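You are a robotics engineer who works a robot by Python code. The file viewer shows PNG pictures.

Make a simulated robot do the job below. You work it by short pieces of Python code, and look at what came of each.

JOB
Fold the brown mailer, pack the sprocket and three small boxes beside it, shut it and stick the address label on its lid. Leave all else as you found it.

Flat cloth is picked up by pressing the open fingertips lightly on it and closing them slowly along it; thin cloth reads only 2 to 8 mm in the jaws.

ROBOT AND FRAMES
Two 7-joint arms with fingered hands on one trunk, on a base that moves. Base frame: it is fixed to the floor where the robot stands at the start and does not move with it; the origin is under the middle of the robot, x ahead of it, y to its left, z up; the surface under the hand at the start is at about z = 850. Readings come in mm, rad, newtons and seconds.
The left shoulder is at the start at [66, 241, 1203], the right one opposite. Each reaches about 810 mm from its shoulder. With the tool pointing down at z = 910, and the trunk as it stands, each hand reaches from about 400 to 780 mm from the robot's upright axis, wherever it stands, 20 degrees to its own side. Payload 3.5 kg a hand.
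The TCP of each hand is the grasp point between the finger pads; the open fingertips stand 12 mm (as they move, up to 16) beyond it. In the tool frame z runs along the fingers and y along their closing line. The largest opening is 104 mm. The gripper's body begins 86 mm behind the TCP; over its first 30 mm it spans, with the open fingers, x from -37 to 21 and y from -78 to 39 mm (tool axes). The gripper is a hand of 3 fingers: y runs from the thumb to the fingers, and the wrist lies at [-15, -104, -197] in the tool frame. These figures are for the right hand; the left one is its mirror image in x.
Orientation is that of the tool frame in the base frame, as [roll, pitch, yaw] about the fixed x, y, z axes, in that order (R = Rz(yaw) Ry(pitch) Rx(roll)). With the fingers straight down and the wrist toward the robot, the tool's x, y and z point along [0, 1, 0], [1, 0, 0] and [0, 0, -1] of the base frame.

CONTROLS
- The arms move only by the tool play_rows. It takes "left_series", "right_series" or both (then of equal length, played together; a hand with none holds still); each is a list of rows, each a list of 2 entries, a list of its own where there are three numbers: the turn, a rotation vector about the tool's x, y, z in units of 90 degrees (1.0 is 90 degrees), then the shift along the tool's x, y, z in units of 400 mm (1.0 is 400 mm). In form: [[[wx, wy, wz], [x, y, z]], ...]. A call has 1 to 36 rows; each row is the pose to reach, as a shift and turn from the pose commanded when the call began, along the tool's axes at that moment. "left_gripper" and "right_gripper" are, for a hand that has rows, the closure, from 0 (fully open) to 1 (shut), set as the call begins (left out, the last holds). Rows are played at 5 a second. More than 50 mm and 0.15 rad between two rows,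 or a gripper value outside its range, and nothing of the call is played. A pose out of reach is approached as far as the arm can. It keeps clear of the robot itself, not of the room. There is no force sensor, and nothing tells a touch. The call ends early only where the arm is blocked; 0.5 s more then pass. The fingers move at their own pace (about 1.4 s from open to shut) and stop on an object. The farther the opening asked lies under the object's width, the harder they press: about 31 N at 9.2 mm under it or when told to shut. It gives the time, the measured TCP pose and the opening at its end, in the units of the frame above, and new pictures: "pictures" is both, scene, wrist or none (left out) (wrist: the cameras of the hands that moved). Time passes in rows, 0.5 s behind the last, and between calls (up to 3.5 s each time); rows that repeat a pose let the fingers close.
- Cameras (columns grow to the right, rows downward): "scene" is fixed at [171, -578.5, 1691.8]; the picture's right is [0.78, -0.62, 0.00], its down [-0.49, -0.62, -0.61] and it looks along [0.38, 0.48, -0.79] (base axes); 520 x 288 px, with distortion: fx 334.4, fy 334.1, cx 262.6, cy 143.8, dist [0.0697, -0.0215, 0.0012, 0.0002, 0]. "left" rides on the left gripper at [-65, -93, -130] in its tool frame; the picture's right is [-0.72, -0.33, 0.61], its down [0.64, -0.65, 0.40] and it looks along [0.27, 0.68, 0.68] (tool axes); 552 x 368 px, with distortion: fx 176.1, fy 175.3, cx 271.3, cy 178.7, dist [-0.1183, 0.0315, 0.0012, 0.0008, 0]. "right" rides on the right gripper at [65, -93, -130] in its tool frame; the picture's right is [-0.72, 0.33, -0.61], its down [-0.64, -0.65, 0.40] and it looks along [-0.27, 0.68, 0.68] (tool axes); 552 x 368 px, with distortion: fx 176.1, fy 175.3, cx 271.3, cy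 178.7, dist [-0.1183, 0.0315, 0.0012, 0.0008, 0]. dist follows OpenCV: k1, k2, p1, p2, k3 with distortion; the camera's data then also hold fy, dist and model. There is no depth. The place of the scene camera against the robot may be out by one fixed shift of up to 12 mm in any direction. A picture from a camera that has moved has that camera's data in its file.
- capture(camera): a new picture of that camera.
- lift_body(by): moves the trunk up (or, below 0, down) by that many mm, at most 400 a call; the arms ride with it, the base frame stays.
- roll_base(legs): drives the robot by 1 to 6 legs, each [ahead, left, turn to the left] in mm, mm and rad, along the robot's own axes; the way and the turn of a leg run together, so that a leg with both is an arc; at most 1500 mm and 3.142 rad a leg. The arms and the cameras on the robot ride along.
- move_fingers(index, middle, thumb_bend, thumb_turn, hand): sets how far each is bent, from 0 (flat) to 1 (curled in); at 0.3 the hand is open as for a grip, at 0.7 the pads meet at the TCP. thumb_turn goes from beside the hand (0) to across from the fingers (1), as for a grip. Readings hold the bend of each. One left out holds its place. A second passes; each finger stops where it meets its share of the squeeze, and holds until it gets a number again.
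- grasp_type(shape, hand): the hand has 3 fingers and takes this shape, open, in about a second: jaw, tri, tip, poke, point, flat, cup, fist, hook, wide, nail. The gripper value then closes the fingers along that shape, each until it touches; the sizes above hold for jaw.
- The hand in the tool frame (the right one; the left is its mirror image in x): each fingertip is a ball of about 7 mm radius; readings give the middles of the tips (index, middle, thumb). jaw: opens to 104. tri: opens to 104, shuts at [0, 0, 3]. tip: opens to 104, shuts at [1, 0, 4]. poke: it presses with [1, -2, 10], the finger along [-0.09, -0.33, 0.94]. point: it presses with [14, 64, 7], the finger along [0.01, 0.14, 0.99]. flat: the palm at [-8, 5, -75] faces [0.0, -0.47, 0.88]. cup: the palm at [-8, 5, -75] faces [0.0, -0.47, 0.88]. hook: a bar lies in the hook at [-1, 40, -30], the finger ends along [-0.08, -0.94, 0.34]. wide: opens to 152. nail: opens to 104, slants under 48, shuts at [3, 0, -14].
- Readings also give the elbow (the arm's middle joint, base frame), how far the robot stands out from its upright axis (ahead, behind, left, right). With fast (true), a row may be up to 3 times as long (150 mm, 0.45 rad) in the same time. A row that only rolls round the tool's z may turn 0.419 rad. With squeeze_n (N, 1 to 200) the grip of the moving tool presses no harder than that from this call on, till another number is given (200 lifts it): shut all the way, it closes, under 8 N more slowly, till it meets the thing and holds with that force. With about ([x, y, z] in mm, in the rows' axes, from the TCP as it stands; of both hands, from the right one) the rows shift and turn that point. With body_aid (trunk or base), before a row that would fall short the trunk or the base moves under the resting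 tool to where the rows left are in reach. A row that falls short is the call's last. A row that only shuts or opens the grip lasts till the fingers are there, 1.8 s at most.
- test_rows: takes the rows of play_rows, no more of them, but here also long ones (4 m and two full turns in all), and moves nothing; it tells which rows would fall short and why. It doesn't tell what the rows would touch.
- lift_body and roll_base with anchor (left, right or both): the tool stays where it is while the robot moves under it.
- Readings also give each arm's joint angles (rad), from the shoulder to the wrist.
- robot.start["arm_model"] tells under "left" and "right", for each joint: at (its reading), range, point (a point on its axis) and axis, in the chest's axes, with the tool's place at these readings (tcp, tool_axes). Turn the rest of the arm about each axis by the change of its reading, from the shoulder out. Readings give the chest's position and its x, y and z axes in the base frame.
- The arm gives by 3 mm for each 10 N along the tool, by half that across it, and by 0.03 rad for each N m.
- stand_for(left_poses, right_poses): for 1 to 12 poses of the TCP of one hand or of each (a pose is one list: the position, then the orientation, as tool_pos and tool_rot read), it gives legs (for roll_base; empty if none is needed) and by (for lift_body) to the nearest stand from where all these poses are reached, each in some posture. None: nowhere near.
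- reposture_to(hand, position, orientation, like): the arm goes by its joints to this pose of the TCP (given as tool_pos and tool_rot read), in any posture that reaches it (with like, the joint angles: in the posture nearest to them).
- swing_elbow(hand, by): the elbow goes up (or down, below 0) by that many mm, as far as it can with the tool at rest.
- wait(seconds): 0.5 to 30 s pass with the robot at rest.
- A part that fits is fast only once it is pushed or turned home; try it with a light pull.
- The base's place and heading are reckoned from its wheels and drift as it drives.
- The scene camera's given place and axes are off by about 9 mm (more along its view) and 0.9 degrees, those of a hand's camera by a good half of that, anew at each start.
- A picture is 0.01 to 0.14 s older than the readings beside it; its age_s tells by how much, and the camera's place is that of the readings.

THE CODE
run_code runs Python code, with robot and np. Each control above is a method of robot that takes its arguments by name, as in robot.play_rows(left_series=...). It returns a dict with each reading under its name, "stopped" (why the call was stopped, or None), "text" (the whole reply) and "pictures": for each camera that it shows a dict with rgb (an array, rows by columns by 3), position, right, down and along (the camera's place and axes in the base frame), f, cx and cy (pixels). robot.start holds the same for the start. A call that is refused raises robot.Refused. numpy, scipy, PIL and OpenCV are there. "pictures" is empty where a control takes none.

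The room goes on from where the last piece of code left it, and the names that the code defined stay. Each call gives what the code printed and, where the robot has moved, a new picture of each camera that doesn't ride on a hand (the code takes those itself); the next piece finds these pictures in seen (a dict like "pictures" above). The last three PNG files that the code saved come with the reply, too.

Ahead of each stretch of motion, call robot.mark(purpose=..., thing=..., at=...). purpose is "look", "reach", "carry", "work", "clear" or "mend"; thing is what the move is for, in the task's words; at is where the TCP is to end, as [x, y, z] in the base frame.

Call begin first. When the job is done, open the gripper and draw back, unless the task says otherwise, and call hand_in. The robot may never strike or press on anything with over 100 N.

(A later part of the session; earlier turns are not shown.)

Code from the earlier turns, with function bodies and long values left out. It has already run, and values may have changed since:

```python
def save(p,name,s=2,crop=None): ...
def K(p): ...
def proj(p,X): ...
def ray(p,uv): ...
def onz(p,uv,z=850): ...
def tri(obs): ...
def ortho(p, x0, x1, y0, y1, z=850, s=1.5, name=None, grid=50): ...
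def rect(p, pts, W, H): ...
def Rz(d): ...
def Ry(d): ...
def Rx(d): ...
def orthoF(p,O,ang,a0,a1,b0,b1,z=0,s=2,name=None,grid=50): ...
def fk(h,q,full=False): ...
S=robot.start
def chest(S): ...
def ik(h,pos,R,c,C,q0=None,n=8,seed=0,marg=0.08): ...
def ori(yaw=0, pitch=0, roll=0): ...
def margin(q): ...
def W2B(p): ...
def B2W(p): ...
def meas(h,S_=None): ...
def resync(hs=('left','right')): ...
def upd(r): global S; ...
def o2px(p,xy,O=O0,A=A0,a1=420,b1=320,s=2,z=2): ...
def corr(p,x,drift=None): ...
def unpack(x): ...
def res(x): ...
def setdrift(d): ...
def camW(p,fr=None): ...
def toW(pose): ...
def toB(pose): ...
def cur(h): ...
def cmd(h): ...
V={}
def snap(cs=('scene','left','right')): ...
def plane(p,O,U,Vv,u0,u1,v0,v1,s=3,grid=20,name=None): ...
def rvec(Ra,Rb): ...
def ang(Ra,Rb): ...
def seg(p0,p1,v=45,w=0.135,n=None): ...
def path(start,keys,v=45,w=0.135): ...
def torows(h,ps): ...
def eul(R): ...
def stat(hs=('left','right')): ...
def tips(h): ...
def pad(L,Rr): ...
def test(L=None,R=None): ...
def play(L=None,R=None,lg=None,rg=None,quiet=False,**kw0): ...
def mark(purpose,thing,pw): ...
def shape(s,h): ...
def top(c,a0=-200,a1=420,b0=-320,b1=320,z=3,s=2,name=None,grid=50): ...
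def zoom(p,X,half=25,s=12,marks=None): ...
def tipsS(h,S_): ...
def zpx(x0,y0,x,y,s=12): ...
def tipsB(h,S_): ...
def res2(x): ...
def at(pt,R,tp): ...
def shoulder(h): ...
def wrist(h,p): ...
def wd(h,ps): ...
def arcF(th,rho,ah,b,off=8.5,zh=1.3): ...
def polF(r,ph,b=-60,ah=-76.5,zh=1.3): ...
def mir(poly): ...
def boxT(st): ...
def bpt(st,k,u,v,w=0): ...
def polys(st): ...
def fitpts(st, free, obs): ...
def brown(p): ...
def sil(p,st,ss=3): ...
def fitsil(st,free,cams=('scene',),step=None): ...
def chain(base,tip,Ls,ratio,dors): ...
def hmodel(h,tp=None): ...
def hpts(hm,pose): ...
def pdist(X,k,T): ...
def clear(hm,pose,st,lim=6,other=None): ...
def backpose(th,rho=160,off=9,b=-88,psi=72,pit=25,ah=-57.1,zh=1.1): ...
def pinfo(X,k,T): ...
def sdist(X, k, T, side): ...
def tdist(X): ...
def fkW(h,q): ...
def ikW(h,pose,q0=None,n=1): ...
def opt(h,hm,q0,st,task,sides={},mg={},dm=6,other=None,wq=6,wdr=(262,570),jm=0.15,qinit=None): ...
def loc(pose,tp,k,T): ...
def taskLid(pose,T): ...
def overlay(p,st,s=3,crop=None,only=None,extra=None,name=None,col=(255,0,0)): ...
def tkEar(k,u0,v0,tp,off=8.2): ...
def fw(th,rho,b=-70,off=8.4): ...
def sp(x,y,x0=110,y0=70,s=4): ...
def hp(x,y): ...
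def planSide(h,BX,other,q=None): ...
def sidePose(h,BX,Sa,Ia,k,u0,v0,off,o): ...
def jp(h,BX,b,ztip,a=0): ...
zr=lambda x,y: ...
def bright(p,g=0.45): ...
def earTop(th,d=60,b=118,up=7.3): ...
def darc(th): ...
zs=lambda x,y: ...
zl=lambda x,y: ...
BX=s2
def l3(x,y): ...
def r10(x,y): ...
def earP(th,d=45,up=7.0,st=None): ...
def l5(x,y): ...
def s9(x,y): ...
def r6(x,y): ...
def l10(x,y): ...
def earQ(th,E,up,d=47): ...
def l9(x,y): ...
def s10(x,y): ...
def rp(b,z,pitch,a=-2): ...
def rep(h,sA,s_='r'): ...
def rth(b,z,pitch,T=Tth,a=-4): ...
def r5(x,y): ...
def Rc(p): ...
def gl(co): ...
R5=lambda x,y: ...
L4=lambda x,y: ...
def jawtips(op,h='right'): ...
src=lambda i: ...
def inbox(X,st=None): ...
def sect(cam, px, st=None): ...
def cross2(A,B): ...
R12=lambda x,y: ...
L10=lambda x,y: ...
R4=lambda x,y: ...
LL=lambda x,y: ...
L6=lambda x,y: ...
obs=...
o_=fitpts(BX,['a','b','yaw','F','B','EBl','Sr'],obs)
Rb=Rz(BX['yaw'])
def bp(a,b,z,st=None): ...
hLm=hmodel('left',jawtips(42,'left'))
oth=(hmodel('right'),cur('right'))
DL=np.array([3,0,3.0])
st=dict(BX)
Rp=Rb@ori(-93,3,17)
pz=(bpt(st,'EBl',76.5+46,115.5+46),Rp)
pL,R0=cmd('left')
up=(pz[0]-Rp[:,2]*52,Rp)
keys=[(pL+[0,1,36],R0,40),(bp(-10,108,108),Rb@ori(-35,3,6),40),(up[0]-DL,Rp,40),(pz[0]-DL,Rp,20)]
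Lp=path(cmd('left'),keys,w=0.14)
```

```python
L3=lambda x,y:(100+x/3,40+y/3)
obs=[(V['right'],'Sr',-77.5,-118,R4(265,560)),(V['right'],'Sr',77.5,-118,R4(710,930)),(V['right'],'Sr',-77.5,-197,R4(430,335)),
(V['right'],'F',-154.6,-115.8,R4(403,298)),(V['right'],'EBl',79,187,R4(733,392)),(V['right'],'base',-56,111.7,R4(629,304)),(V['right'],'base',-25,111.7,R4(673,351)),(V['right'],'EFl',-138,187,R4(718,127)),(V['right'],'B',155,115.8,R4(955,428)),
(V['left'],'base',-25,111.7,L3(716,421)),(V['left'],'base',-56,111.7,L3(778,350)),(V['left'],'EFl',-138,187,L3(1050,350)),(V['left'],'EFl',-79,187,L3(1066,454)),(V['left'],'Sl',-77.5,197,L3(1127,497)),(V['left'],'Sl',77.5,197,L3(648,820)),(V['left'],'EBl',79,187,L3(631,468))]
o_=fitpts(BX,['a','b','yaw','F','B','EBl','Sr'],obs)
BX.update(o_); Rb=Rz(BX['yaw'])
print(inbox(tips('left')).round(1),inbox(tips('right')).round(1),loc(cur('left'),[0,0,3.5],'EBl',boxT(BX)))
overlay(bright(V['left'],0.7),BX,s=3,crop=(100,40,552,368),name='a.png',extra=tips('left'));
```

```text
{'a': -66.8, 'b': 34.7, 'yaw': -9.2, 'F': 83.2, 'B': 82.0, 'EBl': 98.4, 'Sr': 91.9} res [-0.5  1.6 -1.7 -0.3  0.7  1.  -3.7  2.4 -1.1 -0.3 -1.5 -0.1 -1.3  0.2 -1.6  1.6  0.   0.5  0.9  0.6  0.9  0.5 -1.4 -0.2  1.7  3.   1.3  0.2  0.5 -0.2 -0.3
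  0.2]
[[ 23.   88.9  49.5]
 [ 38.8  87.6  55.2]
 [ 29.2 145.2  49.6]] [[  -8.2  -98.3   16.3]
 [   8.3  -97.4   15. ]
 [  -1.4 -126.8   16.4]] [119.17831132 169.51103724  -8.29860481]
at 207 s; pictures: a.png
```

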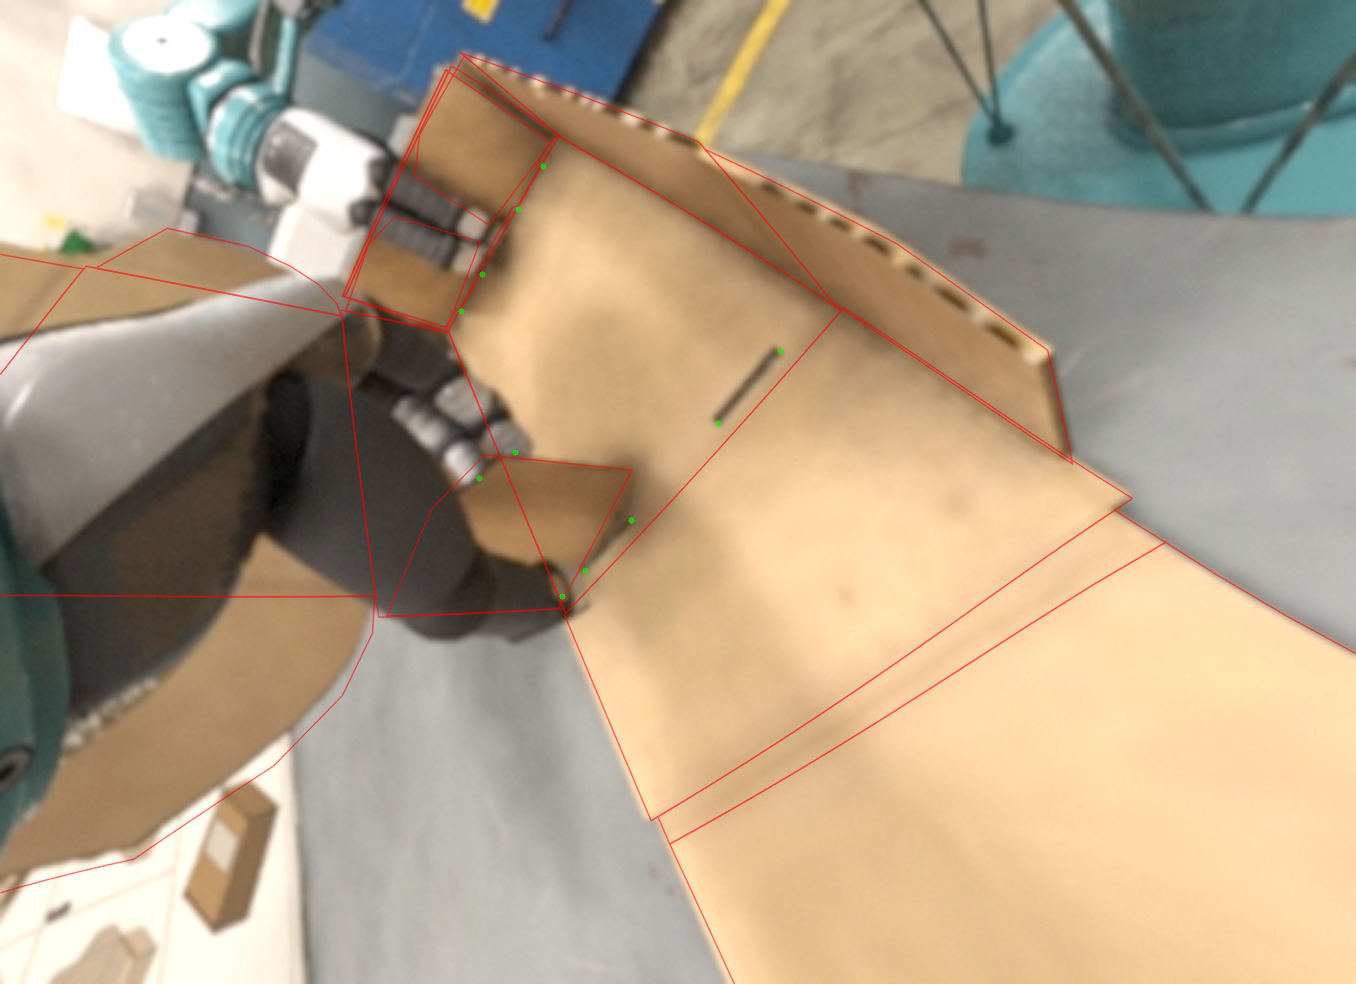

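```python
DL=np.array([4,1.2,5.5])
st=dict(BX); st['EBl']=93
Rp=Rb@ori(-92,3,17)
tp_=np.array([0,0,3.5])
g0=at(bpt(st,'EBl',76.5+43,115.5+49),Rp,tp_)
mark('mend','mailer: right the back wall by its ear',g0[0])
play(L=[(g0[0]-DL,Rp)]*4,lg=1.0)
keys=[]
for B_,ex in ((85,0.5),(88,1.5),(90.5,2.5),(90.5,4.5)):
    st['B']=B_; R_=Rb@Ry(-(B_-82)*0.6)@ori(-92,3,17)
    k_=at(bpt(st,'EBl',76.5+43,115.5+49),R_,tp_); keys.append((k_[0]-DL-[0,0,ex],R_))
print(np.round([k_[0] for k_ in keys],1))
play(L=keys)
snap(); st['B']=90
overlay(bright(V['left'],0.7),st,s=3,crop=(100,40,552,368),name='a.png',extra=tips('left')); overlay(bright(V['right'],0.6),st,s=4,crop=(130,30,420,300),name='b.png',extra=tips('left'));
```

```text
left at [-17.5 141.5  53.5] [-101.     3.2   17.5] dev [2.7 1.6 5.2] 0.6deg open 4.2 q [ 1.57  0.73 -1.76  1.45  2.16 -0.77 -1.48]
   tips [[-23.6, 135.2, 47.4], [-7.8, 129.6, 53.6], [-13.2, 153.6, 50.4]] tool [[-6.4, 7.1, 4.8], [11.2, 9.7, 4.0], [0.9, -12.8, 2.8]]
[[-22.7 140.3  45.5]
 [-25.2 140.7  42.1]
 [-27.2 141.1  38.9]
 [-27.2 141.1  36.9]]
left at [-22.5 140.6  48. ] [-100.9    3.5   23. ] dev [ 4.6 -0.4 11.1] 1.1deg open 0.0 q [ 1.56  0.78 -1.78  1.56  2.1  -0.63 -1.49]
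   tips [[-27.0, 138.9, 42.1], [-13.3, 135.1, 50.5], [-20.1, 148.7, 45.3]] tool [[-6.1, 2.3, 4.0], [10.3, 3.6, 1.9], [-0.3, -8.5, 2.3]]
at 210 s; pictures: scene, a.png, b.png
```

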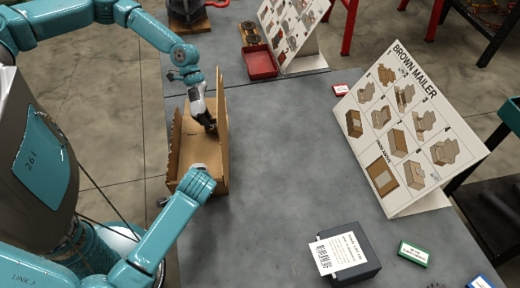

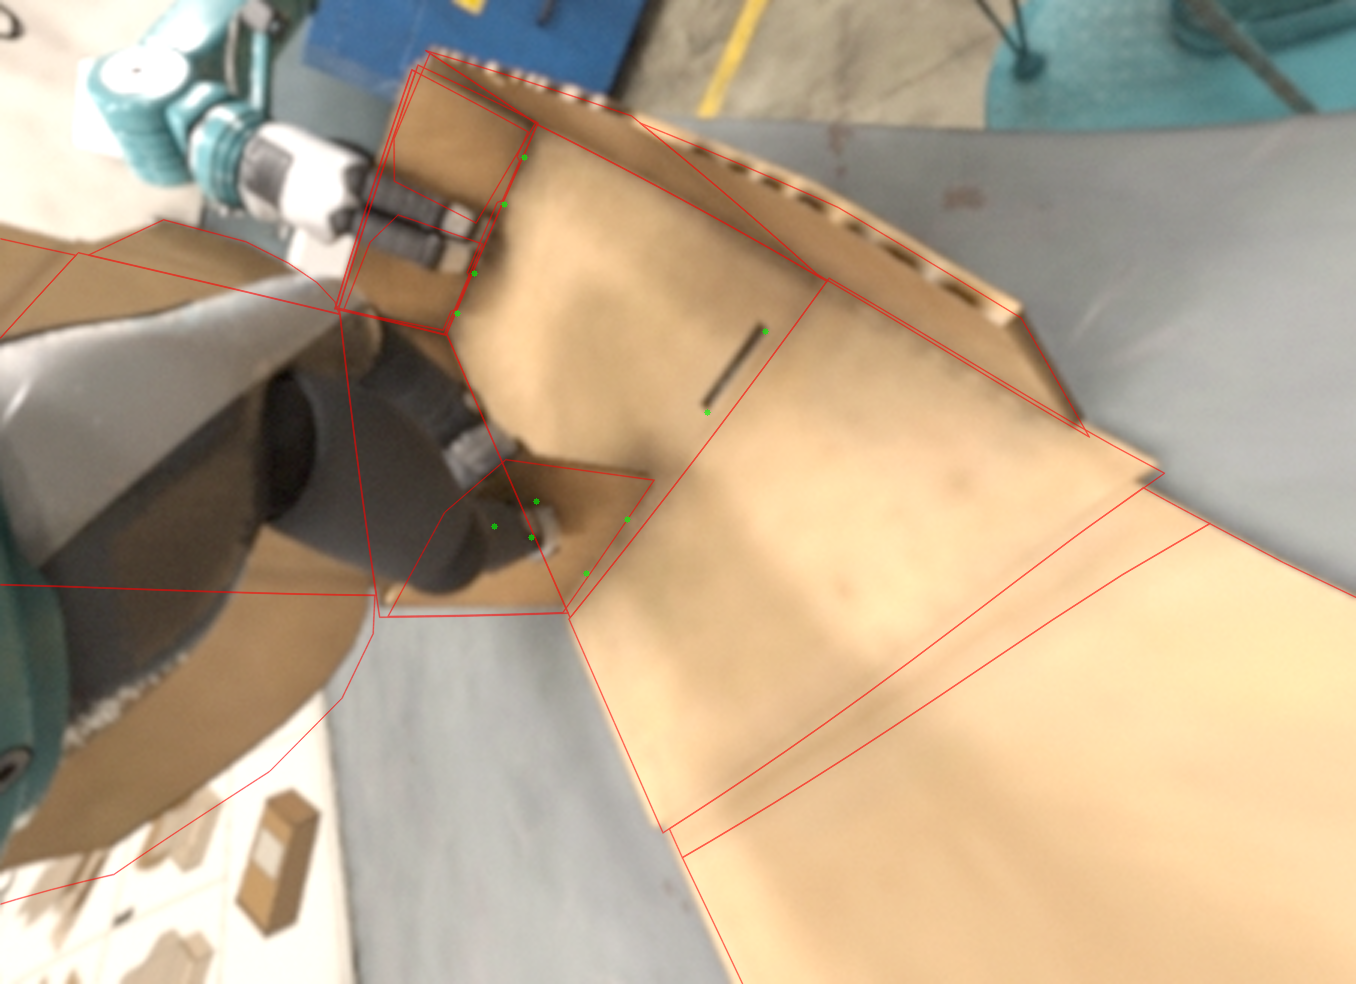

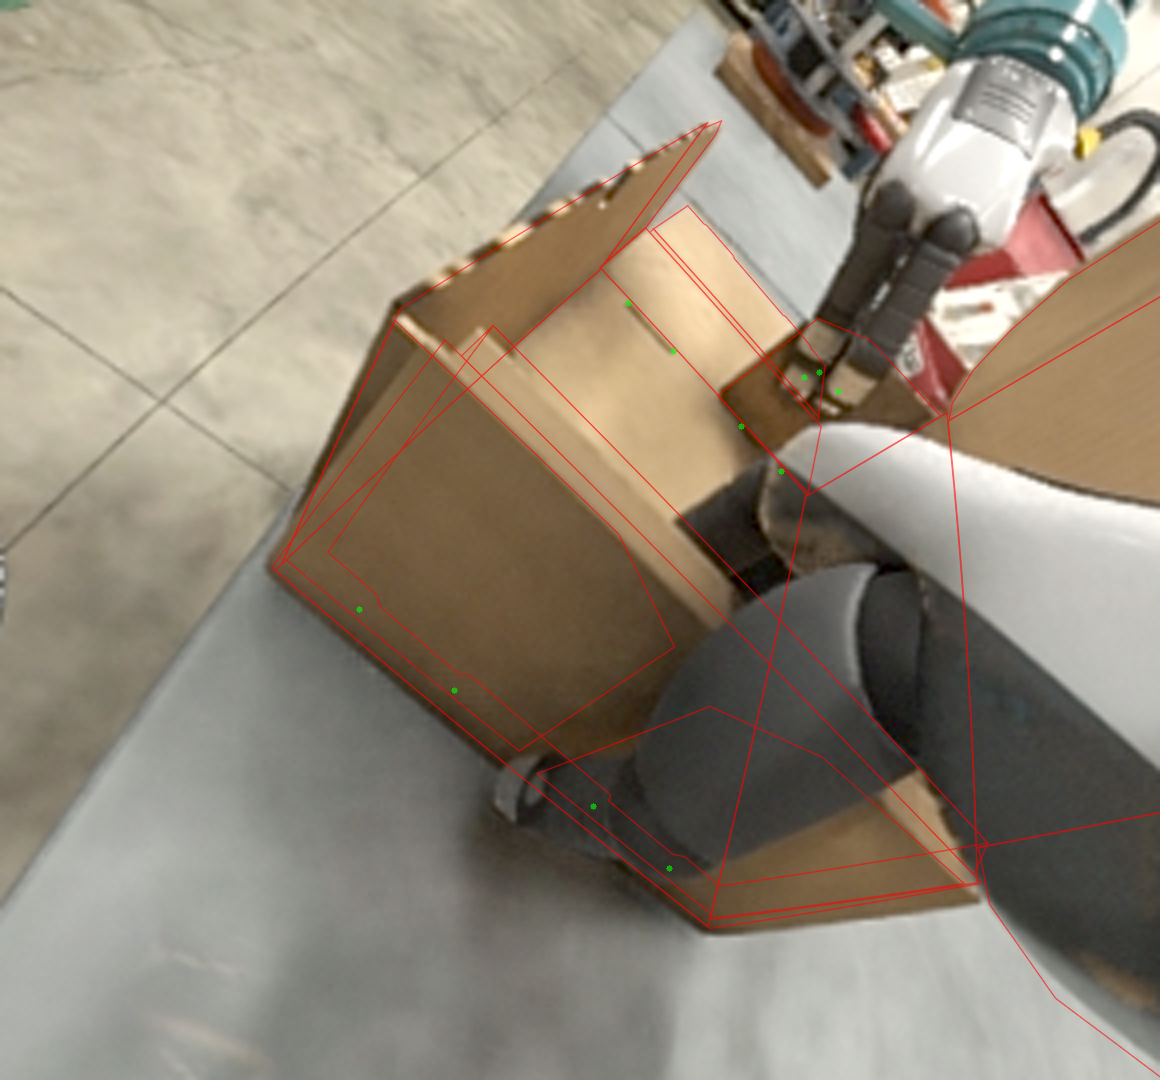

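```python
BX.update(B=90,EBl=93,Sr=89.5,a=-67.5)
def turned(st,c,ang,d=(0,0)):
    s=dict(st); p_=Rz(ang)@(np.array([st['a'],st['b'],0])-[c[0],c[1],0])+[c[0]+d[0],c[1]+d[1],0]; s.update(a=p_[0],b=p_[1],yaw=st['yaw']+ang); return s
cR=cur('right')[0]
for ang_,d_ in ((19,(0,0)),(19,(0,-30))):
    B2=turned(BX,cR,ang_,d_); B2.update(EFl=92,F=87,B=88)
    print({k:round(B2[k],1) for k in ('a','b','yaw')},bpt(B2,'Sl',-77.5,185).round(),bpt(B2,'Sl',-65,185).round(),bpt(B2,'base',-76.5,-118).round())
    oR=(hmodel('right'),(cR+[*d_,0],Rz(ang_)@cur('right')[1]))
    sdl=planSide('left',B2,oR)
```

```text
{'a': np.float64(-104.1), 'b': np.float64(34.9), 'yaw': 9.8} [-212.  204.    1.] [-200.  206.    1.] [-159.  -94.    1.]
0 0 0.0 [-0.59  0.31  0.05  1.71  2.63 -0.88 -2.47] [-35.2  58.   -0. ] [-100.  185.  -22.] [424] {}
0 0 5.6 [-0.43  0.27  0.03  1.52  2.7  -1.01 -2.43] [-34.6  65.7  -5.9] [-66. 186. -22.] [461] {'mid-Sl': -2, 'mid-Pl': -2, 'mid-Il': 0}
4 0 12.5 [-0.47  0.18  0.06  1.56  2.72 -1.02 -2.52] [-29.8  68.5  -4.4] [-73. 185. -12.] [452] {'mid-Sl': -5, 'midTip-Sl': 4, 'mid-Pl': -1}
18 0 8.4 [-0.47  0.32  0.02  1.62  2.73 -0.97 -2.33] [-37.6  67.  -10.4] [-67. 185. -16.] [442] {'idx-Sl': 2, 'idxTip-Sl': 2, 'mid-Sl': -2, 'mid-Pl': -2, 'mid-Il': -2}
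33 0 4.3 [-0.49  0.56  0.01  1.78  2.66 -0.85 -2.18] [-46.8  58.7  -5.5] [-65. 188. -15.] [410] {'idx-Sl': 1, 'idxTip-Sl': 1, 'mid-Sl': 1, 'mid-Pl': -1, 'mid-Il': -1}
48 0 1.8 [-0.53  0.84  0.06  1.95  2.61 -0.74 -2.01] [-55.4  49.8  -1.3] [-62. 208. -13.] [374] {'idxTip-Sl': 3, 'idx-Pl': 3, 'idxTip-Pl': 1, 'idx-Il': 2, 'idxTip-Il': 1, 'mid-Il': -1}
62 0 1.5 [-0.48  1.13  0.09  2.03  2.61 -0.72 -1.81] [-65.3  42.3  -0.5] [-52. 235. -11.] [355] {'idx-Il': 1, 'idxTip-Il': 0, 'mid-Il': -1, 'midTip-Il': 3}
76 0 2.3 [-0.05  1.28 -0.16  2.03  2.43 -0.75 -1.47] [-72.3  34.6   0.3] [-23. 255. -10.] [355] {'idx-Il': 1, 'idxTip-Il': 0, 'mid-Il': -1, 'midTip-Il': 2}
90 0 2.6 [ 0.48  1.12 -0.43  1.95  2.08 -0.99 -1.09] [-79.6  26.5   0.6] [ -1. 262.  -8.] [372] {'idx-Il': 3, 'idxTip-Il': 1, 'mid-Il': 0, 'midTip-Il': 0}
91 22 1.4 [ 0.7   1.04 -0.56  1.97  1.86 -1.09 -0.83] [-80.3  18.7   0.2] [  6. 263.  -8.] [368] {'idx-Il': 4, 'idxTip-Il': 1, 'mid-Il': 1, 'midTip-Il': 0}
91 45 1.0 [ 0.84  0.94 -0.67  1.98  1.68 -1.18 -0.65] [-80.4  11.5   0. ] [  9. 263.  -8.] [366] {'idxTip-Il': 2, 'mid-Il': 2, 'midTip-Il': 0}
91 68 0.7 [ 0.92  0.86 -0.76  1.98  1.55 -1.26 -0.54] [-80.3   5.3  -0. ] [  9. 263.  -8.] [367] {'idxTip-Il': 2, 'mid-Il': 3, 'midTip-Il': 0}
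90 90 0.5 [ 0.96  0.81 -0.82  1.96  1.46 -1.31 -0.48] [-80.3   0.2  -0. ] [  9. 262.  -8.] [371] {'idxTip-Il': 2, 'mid-Il': 4, 'midTip-Il': 0}
{'a': np.float64(-104.1), 'b': np.float64(4.9), 'yaw': 9.8} [-212.  174.    1.] [-200.  176.    1.] [-159. -124.    1.]
0 0 0.0 [-0.59  0.13  0.12  1.74  2.39 -0.91 -2.35] [-35.2  58.   -0. ] [-100.  185.  -22.] [418] {}
0 0 5.6 [-0.43  0.1   0.12  1.55  2.48 -1.04 -2.34] [-34.6  65.7  -5.9] [-66. 186. -22.] [455] {'mid-Sl': -2, 'mid-Pl': -2, 'mid-Il': 0}
4 0 12.3 [-0.41  0.03  0.12  1.48  2.59 -1.12 -2.3 ] [-33.4  72.7 -15.3] [-69. 186. -16.] [468] {'idx-Sl': 3, 'idxTip-Sl': 3, 'mid-Sl': -3, 'mid-Pl': -3, 'mid-Il': -1}
18 0 8.4 [-0.46  0.15  0.1   1.65  2.5  -1.   -2.21] [-37.8  67.2 -10.4] [-67. 185. -16.] [437] {'idx-Sl': 2, 'idxTip-Sl': 2, 'mid-Sl': -2, 'mid-Pl': -2, 'mid-Il': -2}
33 0 4.3 [-0.48  0.38  0.08  1.83  2.4  -0.88 -2.02] [-46.8  58.8  -5.5] [-65. 188. -15.] [400] {'idx-Sl': 1, 'idxTip-Sl': 1, 'mid-Sl': 1, 'mid-Pl': -1, 'mid-Il': -1}
48 0 1.9 [-0.49  0.66  0.09  2.    2.31 -0.77 -1.8 ] [-55.4  49.9  -1.2] [-62. 208. -13.] [361] {'idxTip-Sl': 3, 'idx-Pl': 3, 'idxTip-Pl': 1, 'idx-Il': 2, 'idxTip-Il': 1, 'mid-Il': -1}
62 0 1.6 [-0.38  0.95  0.08  2.09  2.28 -0.75 -1.54] [-65.4  42.4  -0.4] [-52. 235. -11.] [341] {'idx-Il': 1, 'idxTip-Il': 0, 'mid-Il': -1, 'midTip-Il': 3}
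76 0 2.1 [ 0.01  1.1  -0.13  2.08  2.14 -0.81 -1.22] [-72.8  34.7   0. ] [-23. 255. -10.] [344] {'idx-Il': 1, 'idxTip-Il': 0, 'mid-Il': -1, 'midTip-Il': 1}
90 0 2.2 [ 0.47  0.99 -0.38  2.    1.91 -1.04 -0.94] [-79.8  26.3   0.4] [ -1. 261.  -8.] [363] {'idx-Il': 3, 'idxTip-Il': 1, 'mid-Il': 0, 'midTip-Il': 0}
91 22 1.2 [ 0.68  0.91 -0.52  2.01  1.72 -1.14 -0.72] [-80.3  18.6   0.1] [  6. 263.  -8.] [361] {'idx-Il': 4, 'idxTip-Il': 1, 'mid-Il': 1, 'midTip-Il': 0}
91 45 1.0 [ 0.82  0.82 -0.63  2.    1.57 -1.24 -0.56] [-80.3  11.4   0. ] [  9. 263.  -8.] [362] {'idxTip-Il': 2, 'mid-Il': 2, 'midTip-Il': 0}
91 68 0.7 [ 0.9   0.74 -0.72  1.98  1.45 -1.32 -0.46] [-80.3   5.3  -0. ] [  9. 263.  -8.] [366] {'idxTip-Il': 2, 'mid-Il': 3, 'midTip-Il': 0}
90 90 0.4 [ 0.93  0.69 -0.79  1.96  1.37 -1.37 -0.42] [-80.3   0.2  -0. ] [  9. 262.  -8.] [372] {'idxTip-Il': 2, 'mid-Il': 4, 'midTip-Il': 0}
at 210 s; pictures: none, as the robot has not moved
```

```python
pC,RC=cmd('right'); pL,RL0=cmd('left')
c0=(pC+[0,-1.0,0.5],Rb@ori(90,1.6))
mark('work','mailer: lock the right side wall tabs',c0[0])
play(R=[c0,c0],rg=1.0,squeeze_n=16)
def rot_about(pose,c,ang,d=(0,0,0)):
    c=np.array([c[0],c[1],0]); return (Rz(ang)@(pose[0]-c)+c+np.array(d,float),Rz(ang)@pose[1])
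cR=cur('right')[0]
ss=[0.06,0.2,0.38,0.58,0.78,0.93,1.0]
Lr=[rot_about((pL+[0,0,4.5],RL0),cR,19*s_,(0,-15*s_,0)) for s_ in ss]
Rr=[rot_about(c0,cR,19*s_,(0,-15*s_,0)) for s_ in ss]
mark('carry','brown mailer: left end over the table edge',Lr[-1][0])
play(L=Lr,R=Rr)
BX.update(turned(BX,cR,19,(0,-15))); Rb=Rz(BX['yaw'])
snap(); print({k:round(float(BX[k]),1) for k in ('a','b','yaw')})
overlay(bright(V['left'],0.7),BX,s=3,crop=(100,40,552,368),name='a.png',extra=tips('left')); overlay(bright(V['right'],0.6),BX,s=4,crop=(130,30,420,300),name='b.png',extra=tips('left'));
```

```text
right at [-87.2 -79.   18.4] [81.  -0.3  0.2] dev [-2.8 -6.6 -7.1] 1.9deg open 10.6 q [ 0.92  0.51 -0.89  1.63  1.28 -1.26 -0.64]
   tips [[-91.0, -69.7, 15.1], [-74.5, -71.3, 16.1], [-89.7, -89.2, 16.3]] tool [[5.2, 8.6, 3.3], [-11.4, 9.6, 2.2], [0.8, -10.5, 2.2]]
left at [-99.6 132.7  47.2] [-81.6   3.7  23. ] dev [ 2.4 -0.9  5.8] 1.2deg open 0.0 q [ 1.66  0.92 -1.99  2.08  0.94 -0.44 -0.07]
   tips [[-103.3, 129.6, 41.3], [-88.3, 131.8, 49.9], [-99.3, 140.6, 44.5]] tool [[-6.1, 2.3, 4.0], [11.3, 2.4, 2.0], [0.3, -8.0, 2.6]]
right at [-87.7 -90.5  19.1] [99.7 -0.1  0.6] dev [-1.  -3.7 -6.4] 1.8deg open 9.2 q [ 0.99  0.47 -0.9   1.46  1.47 -1.41 -1.04]
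   tips [[-95.1, -83.8, 16.0], [-79.7, -80.1, 16.6], [-86.8, -101.0, 16.9]] tool [[6.1, 7.9, 3.2], [-9.7, 8.9, 2.4], [0.8, -10.5, 2.2]]
{'a': -105.6, 'b': 19.9, 'yaw': 9.8}
at 213 s; pictures: scene, a.png, b.png
```

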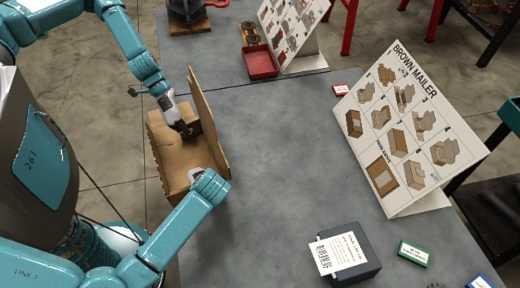

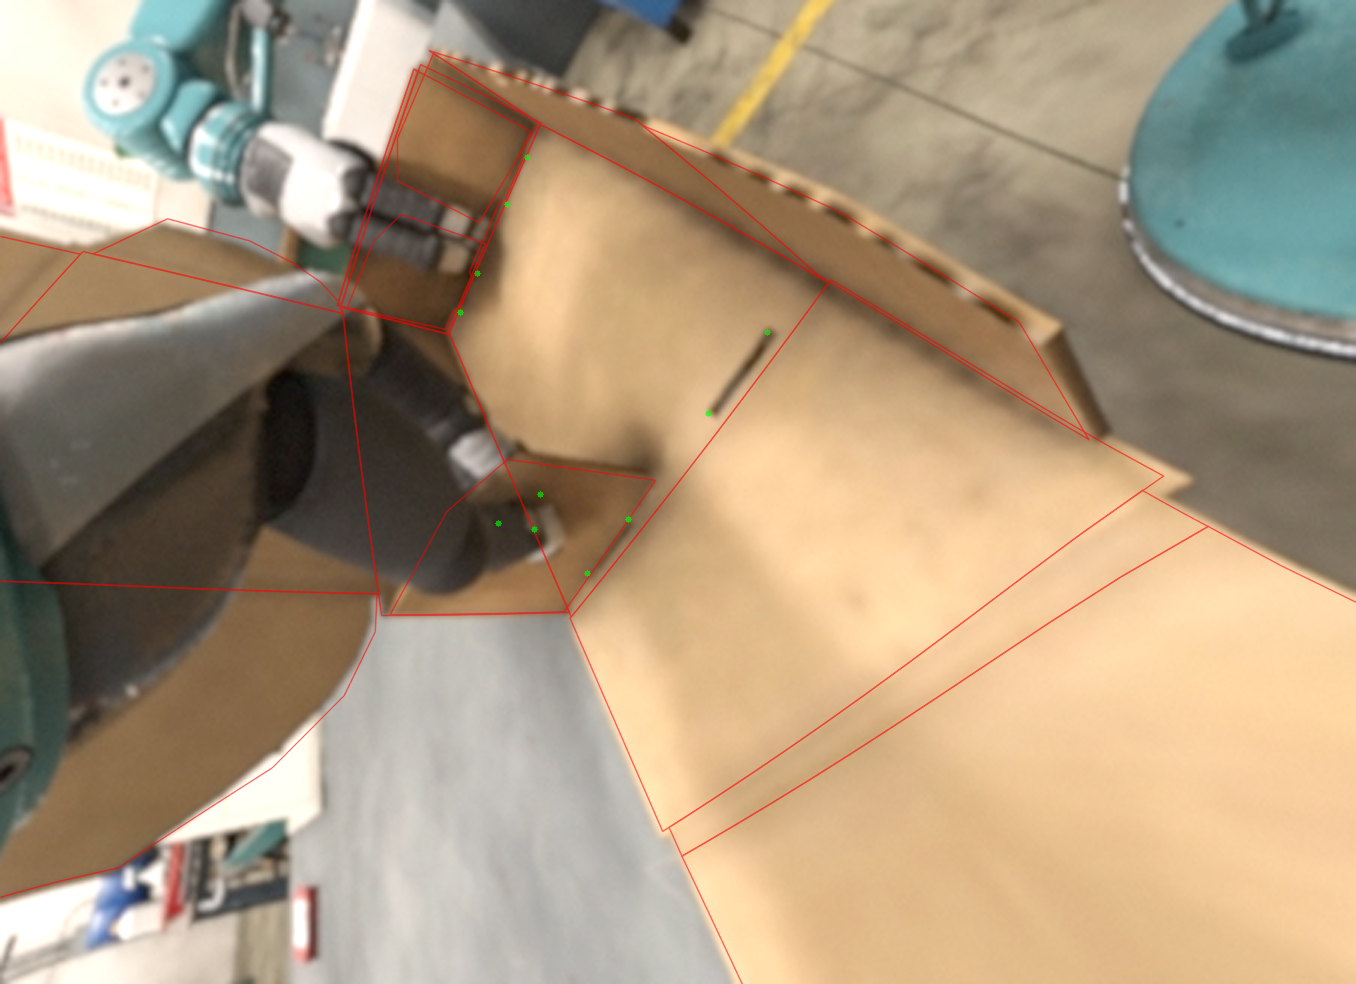

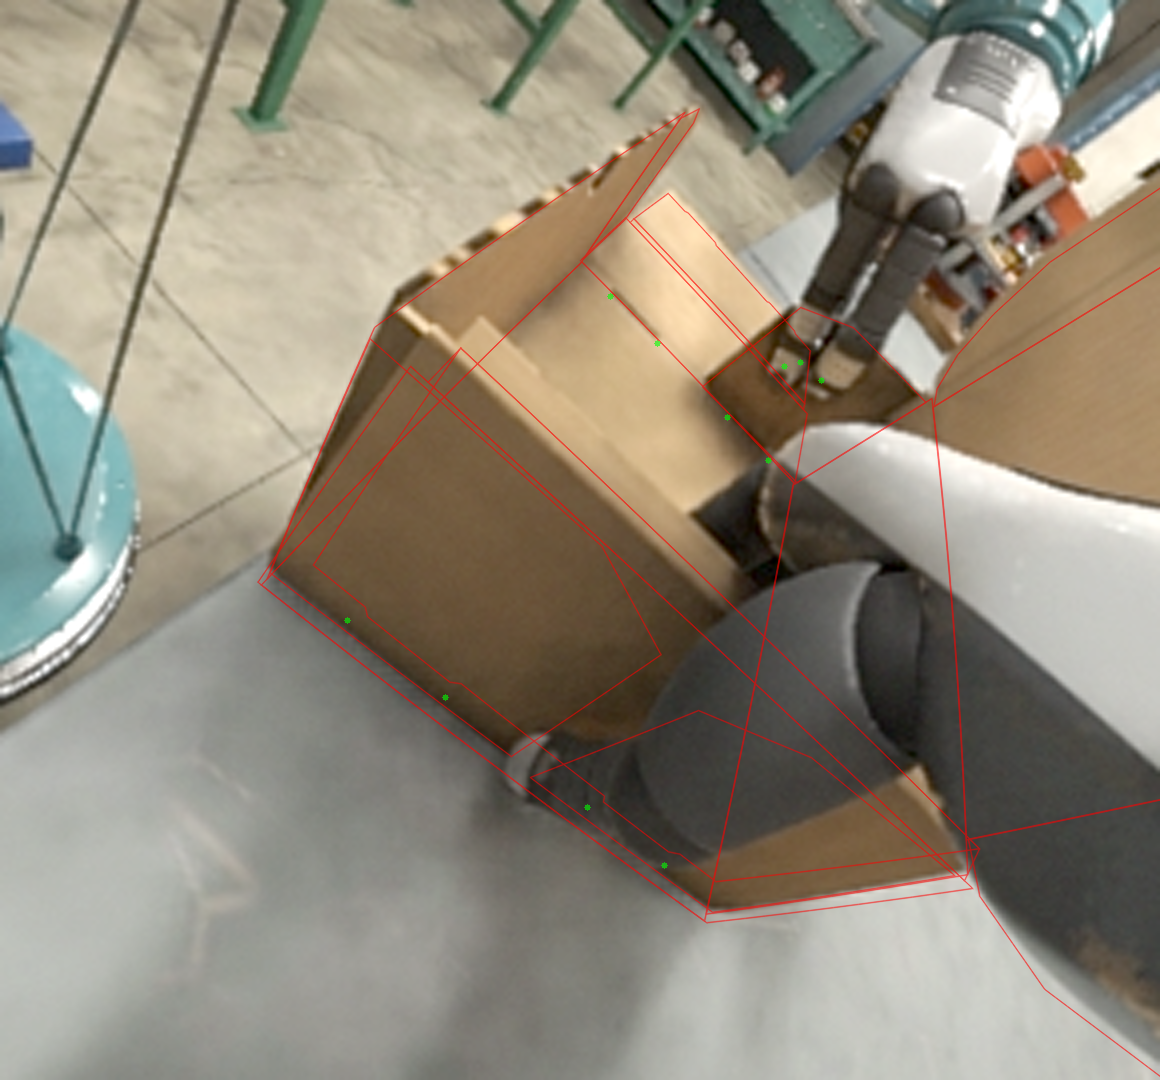

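```python
obs=[(V['right'],'Sr',-77.5,-118,R4(270,566)),(V['right'],'Sr',77.5,-118,R4(712,912)),(V['right'],'Sr',-77.5,-197,R4(427,335)),(V['right'],'Sr',77.5,-197,R4(964,872)),
(V['right'],'F',-154.6,-115.8,R4(398,294)),(V['right'],'EBl',79,187,R4(706,382)),(V['right'],'base',-56,111.7,R4(612,290)),(V['right'],'base',-25,111.7,R4(657,337)),(V['right'],'EFl',-138,187,R4(698,110)),(V['right'],'B',155,115.8,R4(930,400)),
(V['left'],'base',-25,111.7,L3(712,413)),(V['left'],'base',-56,111.7,L3(771,332)),(V['left'],'EFl',-138,187,L3(1058,324)),(V['left'],'EFl',-79,187,L3(1106,434)),(V['left'],'Sl',-77.5,197,L3(1192,480)),(V['left'],'Sl',77.5,197,L3(662,835)),(V['left'],'EBl',79,187,L3(657,472))]
o_=fitpts(BX,['a','b','yaw','F','B','EBl','Sr'],obs)
BX.update(o_); Rb=Rz(BX['yaw'])
print(inbox(tips('right')).round(1))
JC=np.array([[-6,7,4],[11,7,4],[0,-8,3.]]); hLc=hmodel('left',JC); oth=(hmodel('right'),cur('right'))
mid2=(JC[0]+JC[1])/2
for a_,o3 in ((-52,(-80,20,0)),(-52,(-85,20,8)),(-55,(-90,20,10)),(-55,(-80,20,10)),(-52,(-70,20,5))):
    R_=Rb@ori(*o3); pz=at(bp(a_,-112.5,89),R_,mid2)
    X=hpts(hLc,pz); Y=hpts(*oth); D=np.linalg.norm(X[:,None]-Y[None],axis=2)-hLc[2][:,None]-oth[0][2][None]; i_,j_=np.unravel_index(D.argmin(),D.shape)
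    print(o3,inbox(pz[0]+JC@R_.T).round(1).tolist(),round(D.min(),1),hLc[0][i_],oth[0][0][j_],clear(hLc,pz,BX,lim=6),wd('left',[pz]),np.round(ikW('left',pz)[1],2))
```

```text
{'a': -107.0, 'b': 22.7, 'yaw': 9.8, 'F': 82.9, 'B': 88.9, 'EBl': 95.5, 'Sr': 91.5} res [-2.4  1.  -1.8 -0.6 -1.3  2.7  0.9 -2.7 -5.5  4.8 -1.2  0.  -1.1  0.6 -0.9  0.6 -1.8  2.   0.  -1.4  1.4  0.8  1.9  0.6 -1.6 -0.4  1.7  3.2  0.4  0.7  1.9
  1.4 -1.6  1.5]
[[  -6.4 -107.    16. ]
 [   9.4 -106.    16.6]
 [  -1.1 -125.4   16.9]]
(-80, 20, 0) [[-60.4, -114.0, 89.0], [-43.6, -111.0, 89.0], [-57.0, -98.7, 84.8]] 8.4 mid palm {'idxTip-EFr': 4, 'mid-EFr': 5, 'midTip-EFr': 4, 'idx-Sr': 4, 'idxTip-Sr': 1, 'mid-Sr': 4, 'midTip-Sr': 2, 'idx-Pr': 3, 'idxTip-Pr': -1, 'mid-Pr': 2, 'midTip-Pr': -2, 'thb-Pr': 6, 'thbTip-Pr': 1, 'idx-Ir': 4, 'idxTip-Ir': 0, 'mid-Ir': 2, 'midTip-Ir': -2, 'thb-Ir': 6, 'thbTip-Ir': 1} [377] [ 1.38  0.43 -1.62  1.93  0.77 -0.59  0.57]
(-85, 20, 8) [[-60.4, -113.2, 87.8], [-43.6, -111.8, 90.2], [-55.1, -98.3, 84.5]] 14.4 mid palm {'idx-EFr': 5, 'idxTip-EFr': 3, 'midTip-EFr': 5, 'idx-Sr': 3, 'idxTip-Sr': 0, 'mid-Sr': 5, 'midTip-Sr': 3, 'idx-Pr': 2, 'idxTip-Pr': -2, 'mid-Pr': 3, 'midTip-Pr': -1, 'thbTip-Pr': 2, 'idx-Ir': 2, 'idxTip-Ir': -2, 'mid-Ir': 3, 'midTip-Ir': -1, 'thbTip-Ir': 2} [374] [ 1.4   0.43 -1.64  1.95  0.72 -0.59  0.47]
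(-90, 20, 10) [[-63.4, -112.5, 87.5], [-46.6, -112.5, 90.5], [-56.7, -98.1, 84.4]] 20.0 mid palm {'idx-EFr': 5, 'idxTip-EFr': 3, 'midTip-EFr': 5, 'idx-Sr': 3, 'idxTip-Sr': 0, 'mid-Sr': 5, 'midTip-Sr': 3, 'idx-Pr': 1, 'idxTip-Pr': -3, 'mid-Pr': 4, 'midTip-Pr': 0, 'thbTip-Pr': 2, 'idx-Ir': 1, 'idxTip-Ir': -3, 'mid-Ir': 4, 'midTip-Ir': 0, 'thbTip-Ir': 2} [378] [ 1.45  0.43 -1.69  1.93  0.81 -0.5   0.36]
(-80, 20, 10) [[-63.2, -114.0, 87.5], [-46.8, -111.0, 90.5], [-59.2, -98.6, 84.4]] 16.9 mid palm {'idx-EFr': 5, 'idxTip-EFr': 2, 'midTip-EFr': 6, 'idx-Sr': 3, 'idxTip-Sr': 0, 'mid-Sr': 5, 'midTip-Sr': 3, 'idx-Pr': 2, 'idxTip-Pr': -2, 'mid-Pr': 3, 'midTip-Pr': -1, 'thb-Pr': 6, 'thbTip-Pr': 2, 'idx-Ir': 3, 'idxTip-Ir': -2, 'mid-Ir': 3, 'midTip-Ir': -1, 'thb-Ir': 6, 'thbTip-Ir': 2} [360] [ 1.33  0.41 -1.59  2.01  0.54 -0.74  0.6 ]
(-70, 20, 5) [[-60.0, -115.4, 88.3], [-44.0, -109.6, 89.7], [-58.9, -99.7, 84.6]] 8.4 mid palm {'idx-EFr': 6, 'idxTip-EFr': 3, 'midTip-EFr': 6, 'idx-Sr': 4, 'idxTip-Sr': 0, 'mid-Sr': 5, 'midTip-Sr': 3, 'idx-Pr': 3, 'idxTip-Pr': -1, 'mid-Pr': 2, 'midTip-Pr': -2, 'thb-Pr': 5, 'thbTip-Pr': 1, 'idx-Ir': 4, 'idxTip-Ir': 0, 'mid-Ir': 2, 'midTip-Ir': -2, 'thb-Ir': 5, 'thbTip-Ir': 1} [354] [ 1.26  0.39 -1.53  2.04  0.44 -0.89  0.78]
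at 213 s; pictures: none, as the robot has not moved
```

```python
DL=np.array([3,0,4.5])
pL,RL0=cmd('left')
Rq=Rb@ori(-85,15,16)
pre=at(bp(-103,-98,60),Rq,JC[1])
k1=(pL-RL0[:,2]*50,RL0)
L1=[(pL-RL0[:,2]*3,RL0),(pL-RL0[:,2]*20,RL0),k1]
L2=path(k1,[(bp(-10,60,112),Rb@ori(-88,8,20),45),(bp(-95,-70,112),Rq,45),(pre[0]-DL+[-6,0,32],Rq,35),(pre[0]-DL,Rq,20)])
hLo=hmodel('left',jawtips(30,'left'))
print([clear(hLo,(p_[0]+DL,p_[1]),BX,lim=5,other=oth) for p_ in L1+L2[:3]],[clear(hLc,(p_[0]+DL,p_[1]),BX,lim=8,other=oth) for p_ in L2]); print(wd('left',L2))
test(L=L1+L2)
```

```text
[{}, {}, {}, {}, {}, {}] [{}, {}, {}, {}, {}, {}, {}, {}, {}, {}]
[311, 309, 303, 300, 302, 307, 309, 312, 320, 328]
13 rows: every row is in reach
left fingertips at the last pose, as now bent (base frame): [[219.0, -65.0, 904.0], [234.0, -67.0, 911.0], [227.0, -54.0, 903.0]]
at 213 s; pictures: scene
```

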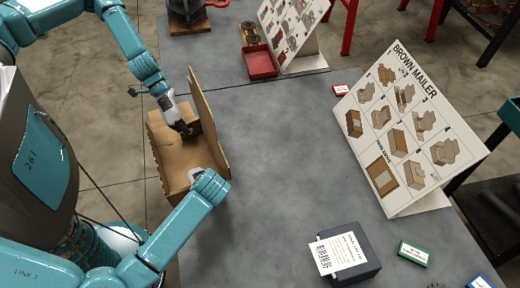

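```python
mark('clear','brown mailer left back ear',k1[0])
play(L=L1,lg=0.75,quiet=True)
snap(['right','scene']); overlay(bright(V['right'],0.6),BX,s=3,crop=(130,30,420,300),name='c.png')
mark('mend','mailer: right the front wall',pre[0])
pC,RC=cmd('right')
play(L=L2,R=[(pC+[0,0,-3.5],RC)],lg=1.0)
snap(); print(inbox(tips('left')).round(1))
overlay(bright(V['left'],0.7),BX,s=3,crop=(100,0,552,330),name='a.png',extra=tips('left')); overlay(bright(V['right'],0.6),BX,s=4,crop=(130,30,420,300),name='b.png',extra=tips('left'));
```

```text
left at [-204.7  -88.9   57.8] [-74.9  15.9  16.3] dev [ 2.8 -2.2  3.4] 0.9deg open 0.1 q [ 1.33  0.36 -1.74  2.16  0.33 -0.9   0.7 ]
   tips [[-208.0, -96.7, 54.0], [-197.7, -89.6, 58.3], [-204.9, -89.4, 55.7]] tool [[-6.0, 5.8, 3.9], [6.5, 2.0, 2.0], [-0.9, -0.1, 2.0]]
right at [-87.9 -90.6  16.8] [99.7 -0.   0.5] dev [-1.2 -3.8 -5.2] 1.7deg open 9.3 q [ 0.99  0.47 -0.9   1.46  1.47 -1.41 -1.04]
   tips [[-96.3, -82.8, 13.9], [-80.1, -78.6, 12.4], [-86.1, -101.0, 14.8]] tool [[6.9, 9.1, 3.0], [-9.8, 10.5, 4.3], [-0.1, -10.5, 2.0]]
[[-119.8 -100.4   54. ]
 [-108.5  -95.2   58.3]
 [-115.6  -93.8   55.7]]
at 216 s; pictures: scene, c.png, a.png, b.png
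```

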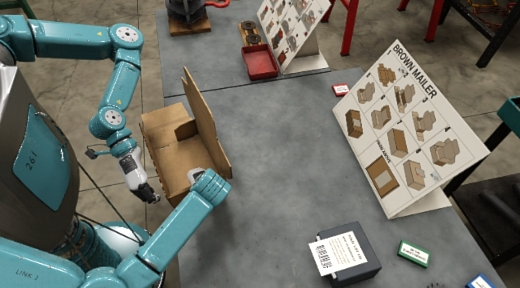

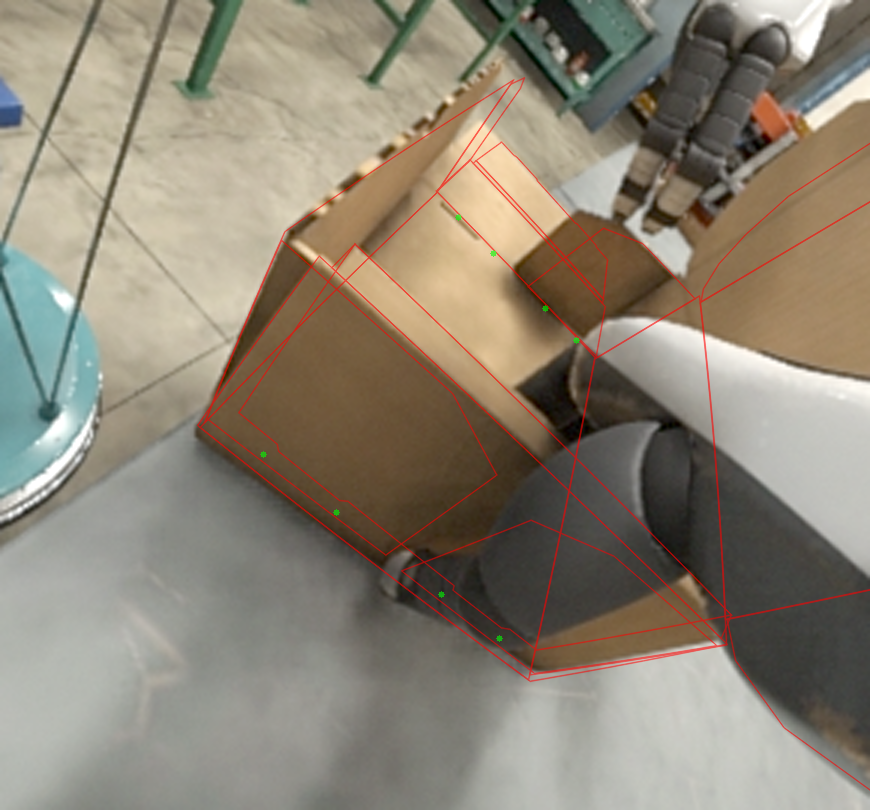

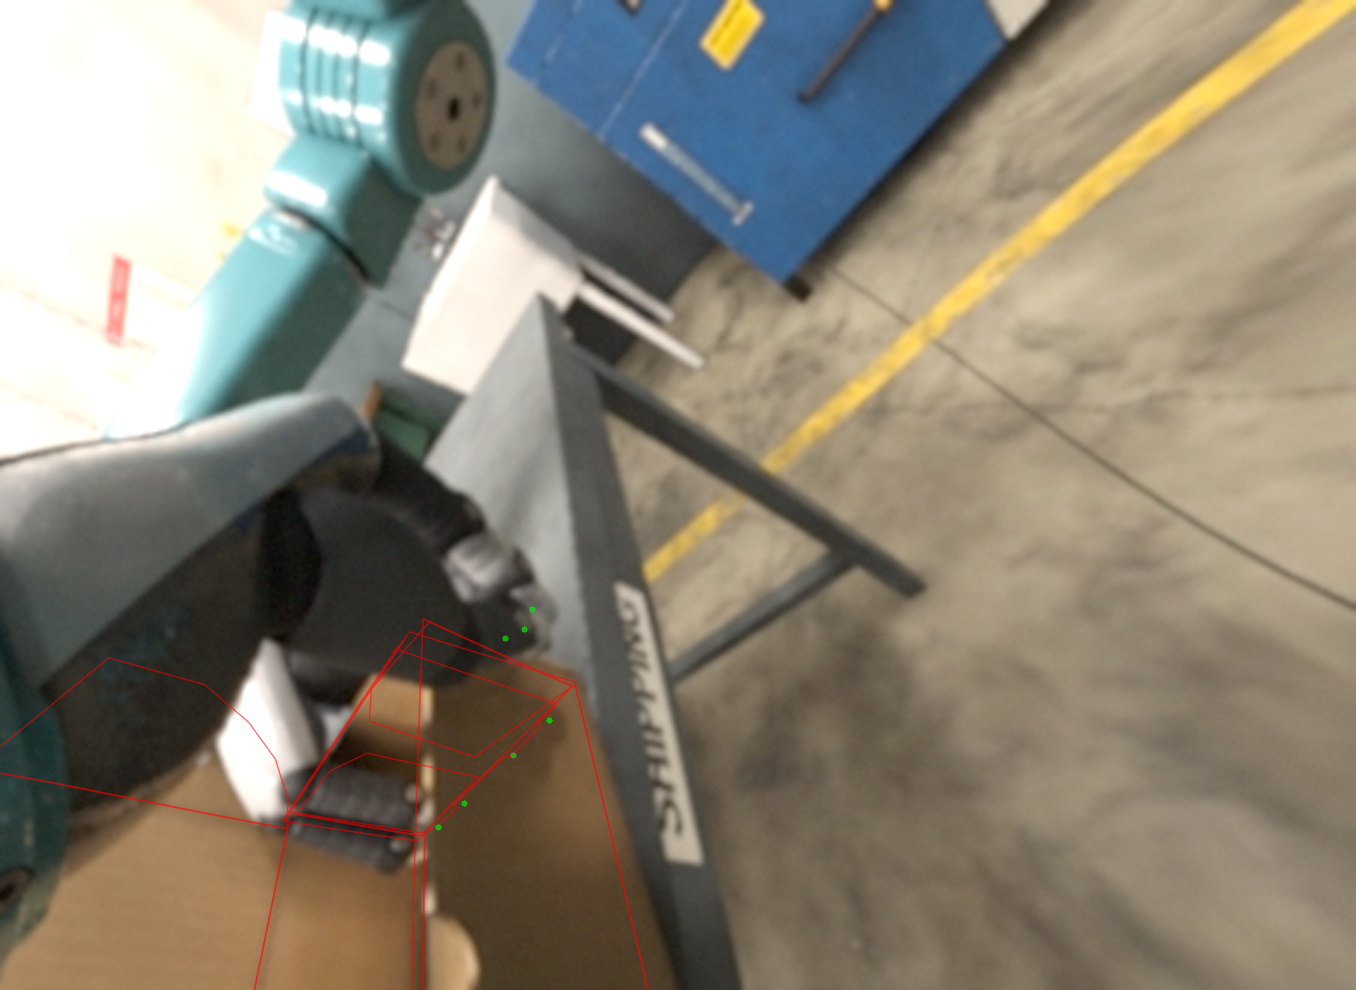

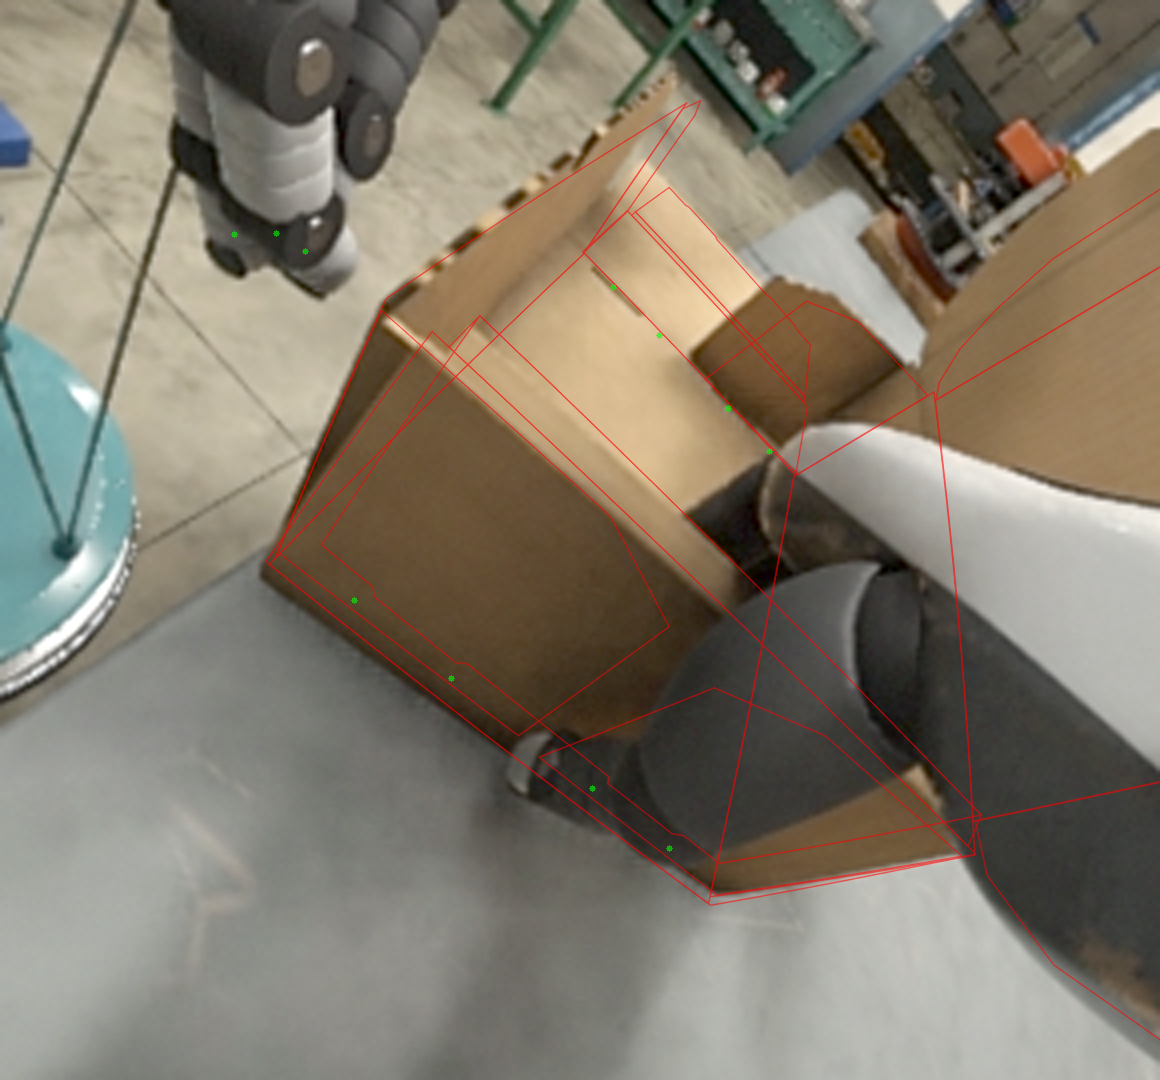

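```python
obs=[(V['right'],'Sr',-77.5,-118,R4(261,573)),(V['right'],'Sr',77.5,-118,R4(714,894)),(V['right'],'Sr',-77.5,-197,R4(414,340)),(V['right'],'Sr',77.5,-197,R4(962,856)),
(V['right'],'F',-154.6,-115.8,R4(386,300)),(V['right'],'EBl',79,187,R4(692,356)),(V['right'],'EBl',138,187,R4(778,277)),(V['right'],'base',-56,111.7,R4(593,268)),(V['right'],'base',-25,111.7,R4(641,314)),(V['right'],'EFl',-138,187,R4(677,78)),(V['right'],'B',155,115.8,R4(912,366)),(V['right'],'Il',-70.5,280.3,R4(651,168))]
o_=fitpts(BX,['a','b','yaw','F','B','EBl','Sr'],obs)
BX.update(o_); Rb=Rz(BX['yaw'])
print(inbox(tips('left')).round(1),inbox(tips('right')).round(1))
overlay(bright(V['right'],0.6),BX,s=4,crop=(130,30,420,300),name='b.png',extra=tips('left'));
```

```text
{'a': -112.3, 'b': 23.3, 'yaw': 12.3, 'F': 83.4, 'B': 91.5, 'EBl': 88.5, 'Sr': 88.3} res [-0.4 -2.2 -0.6 -1.6 -0.5  1.4  2.9 -1.6 -1.4  1.  -1.1  0.3  0.7 -0.7  0.2  1.1  0.   1.3 -0.7  4.   0.5 -0.6 -0.8 -0.5]
[[-119.1  -96.8   54. ]
 [-107.5  -92.1   58.3]
 [-114.5  -90.4   55.7]] [[  -6.9 -107.1   13.9]
 [   9.8 -106.5   12.4]
 [  -0.8 -127.    14.8]]
at 216 s; pictures: b.png
```

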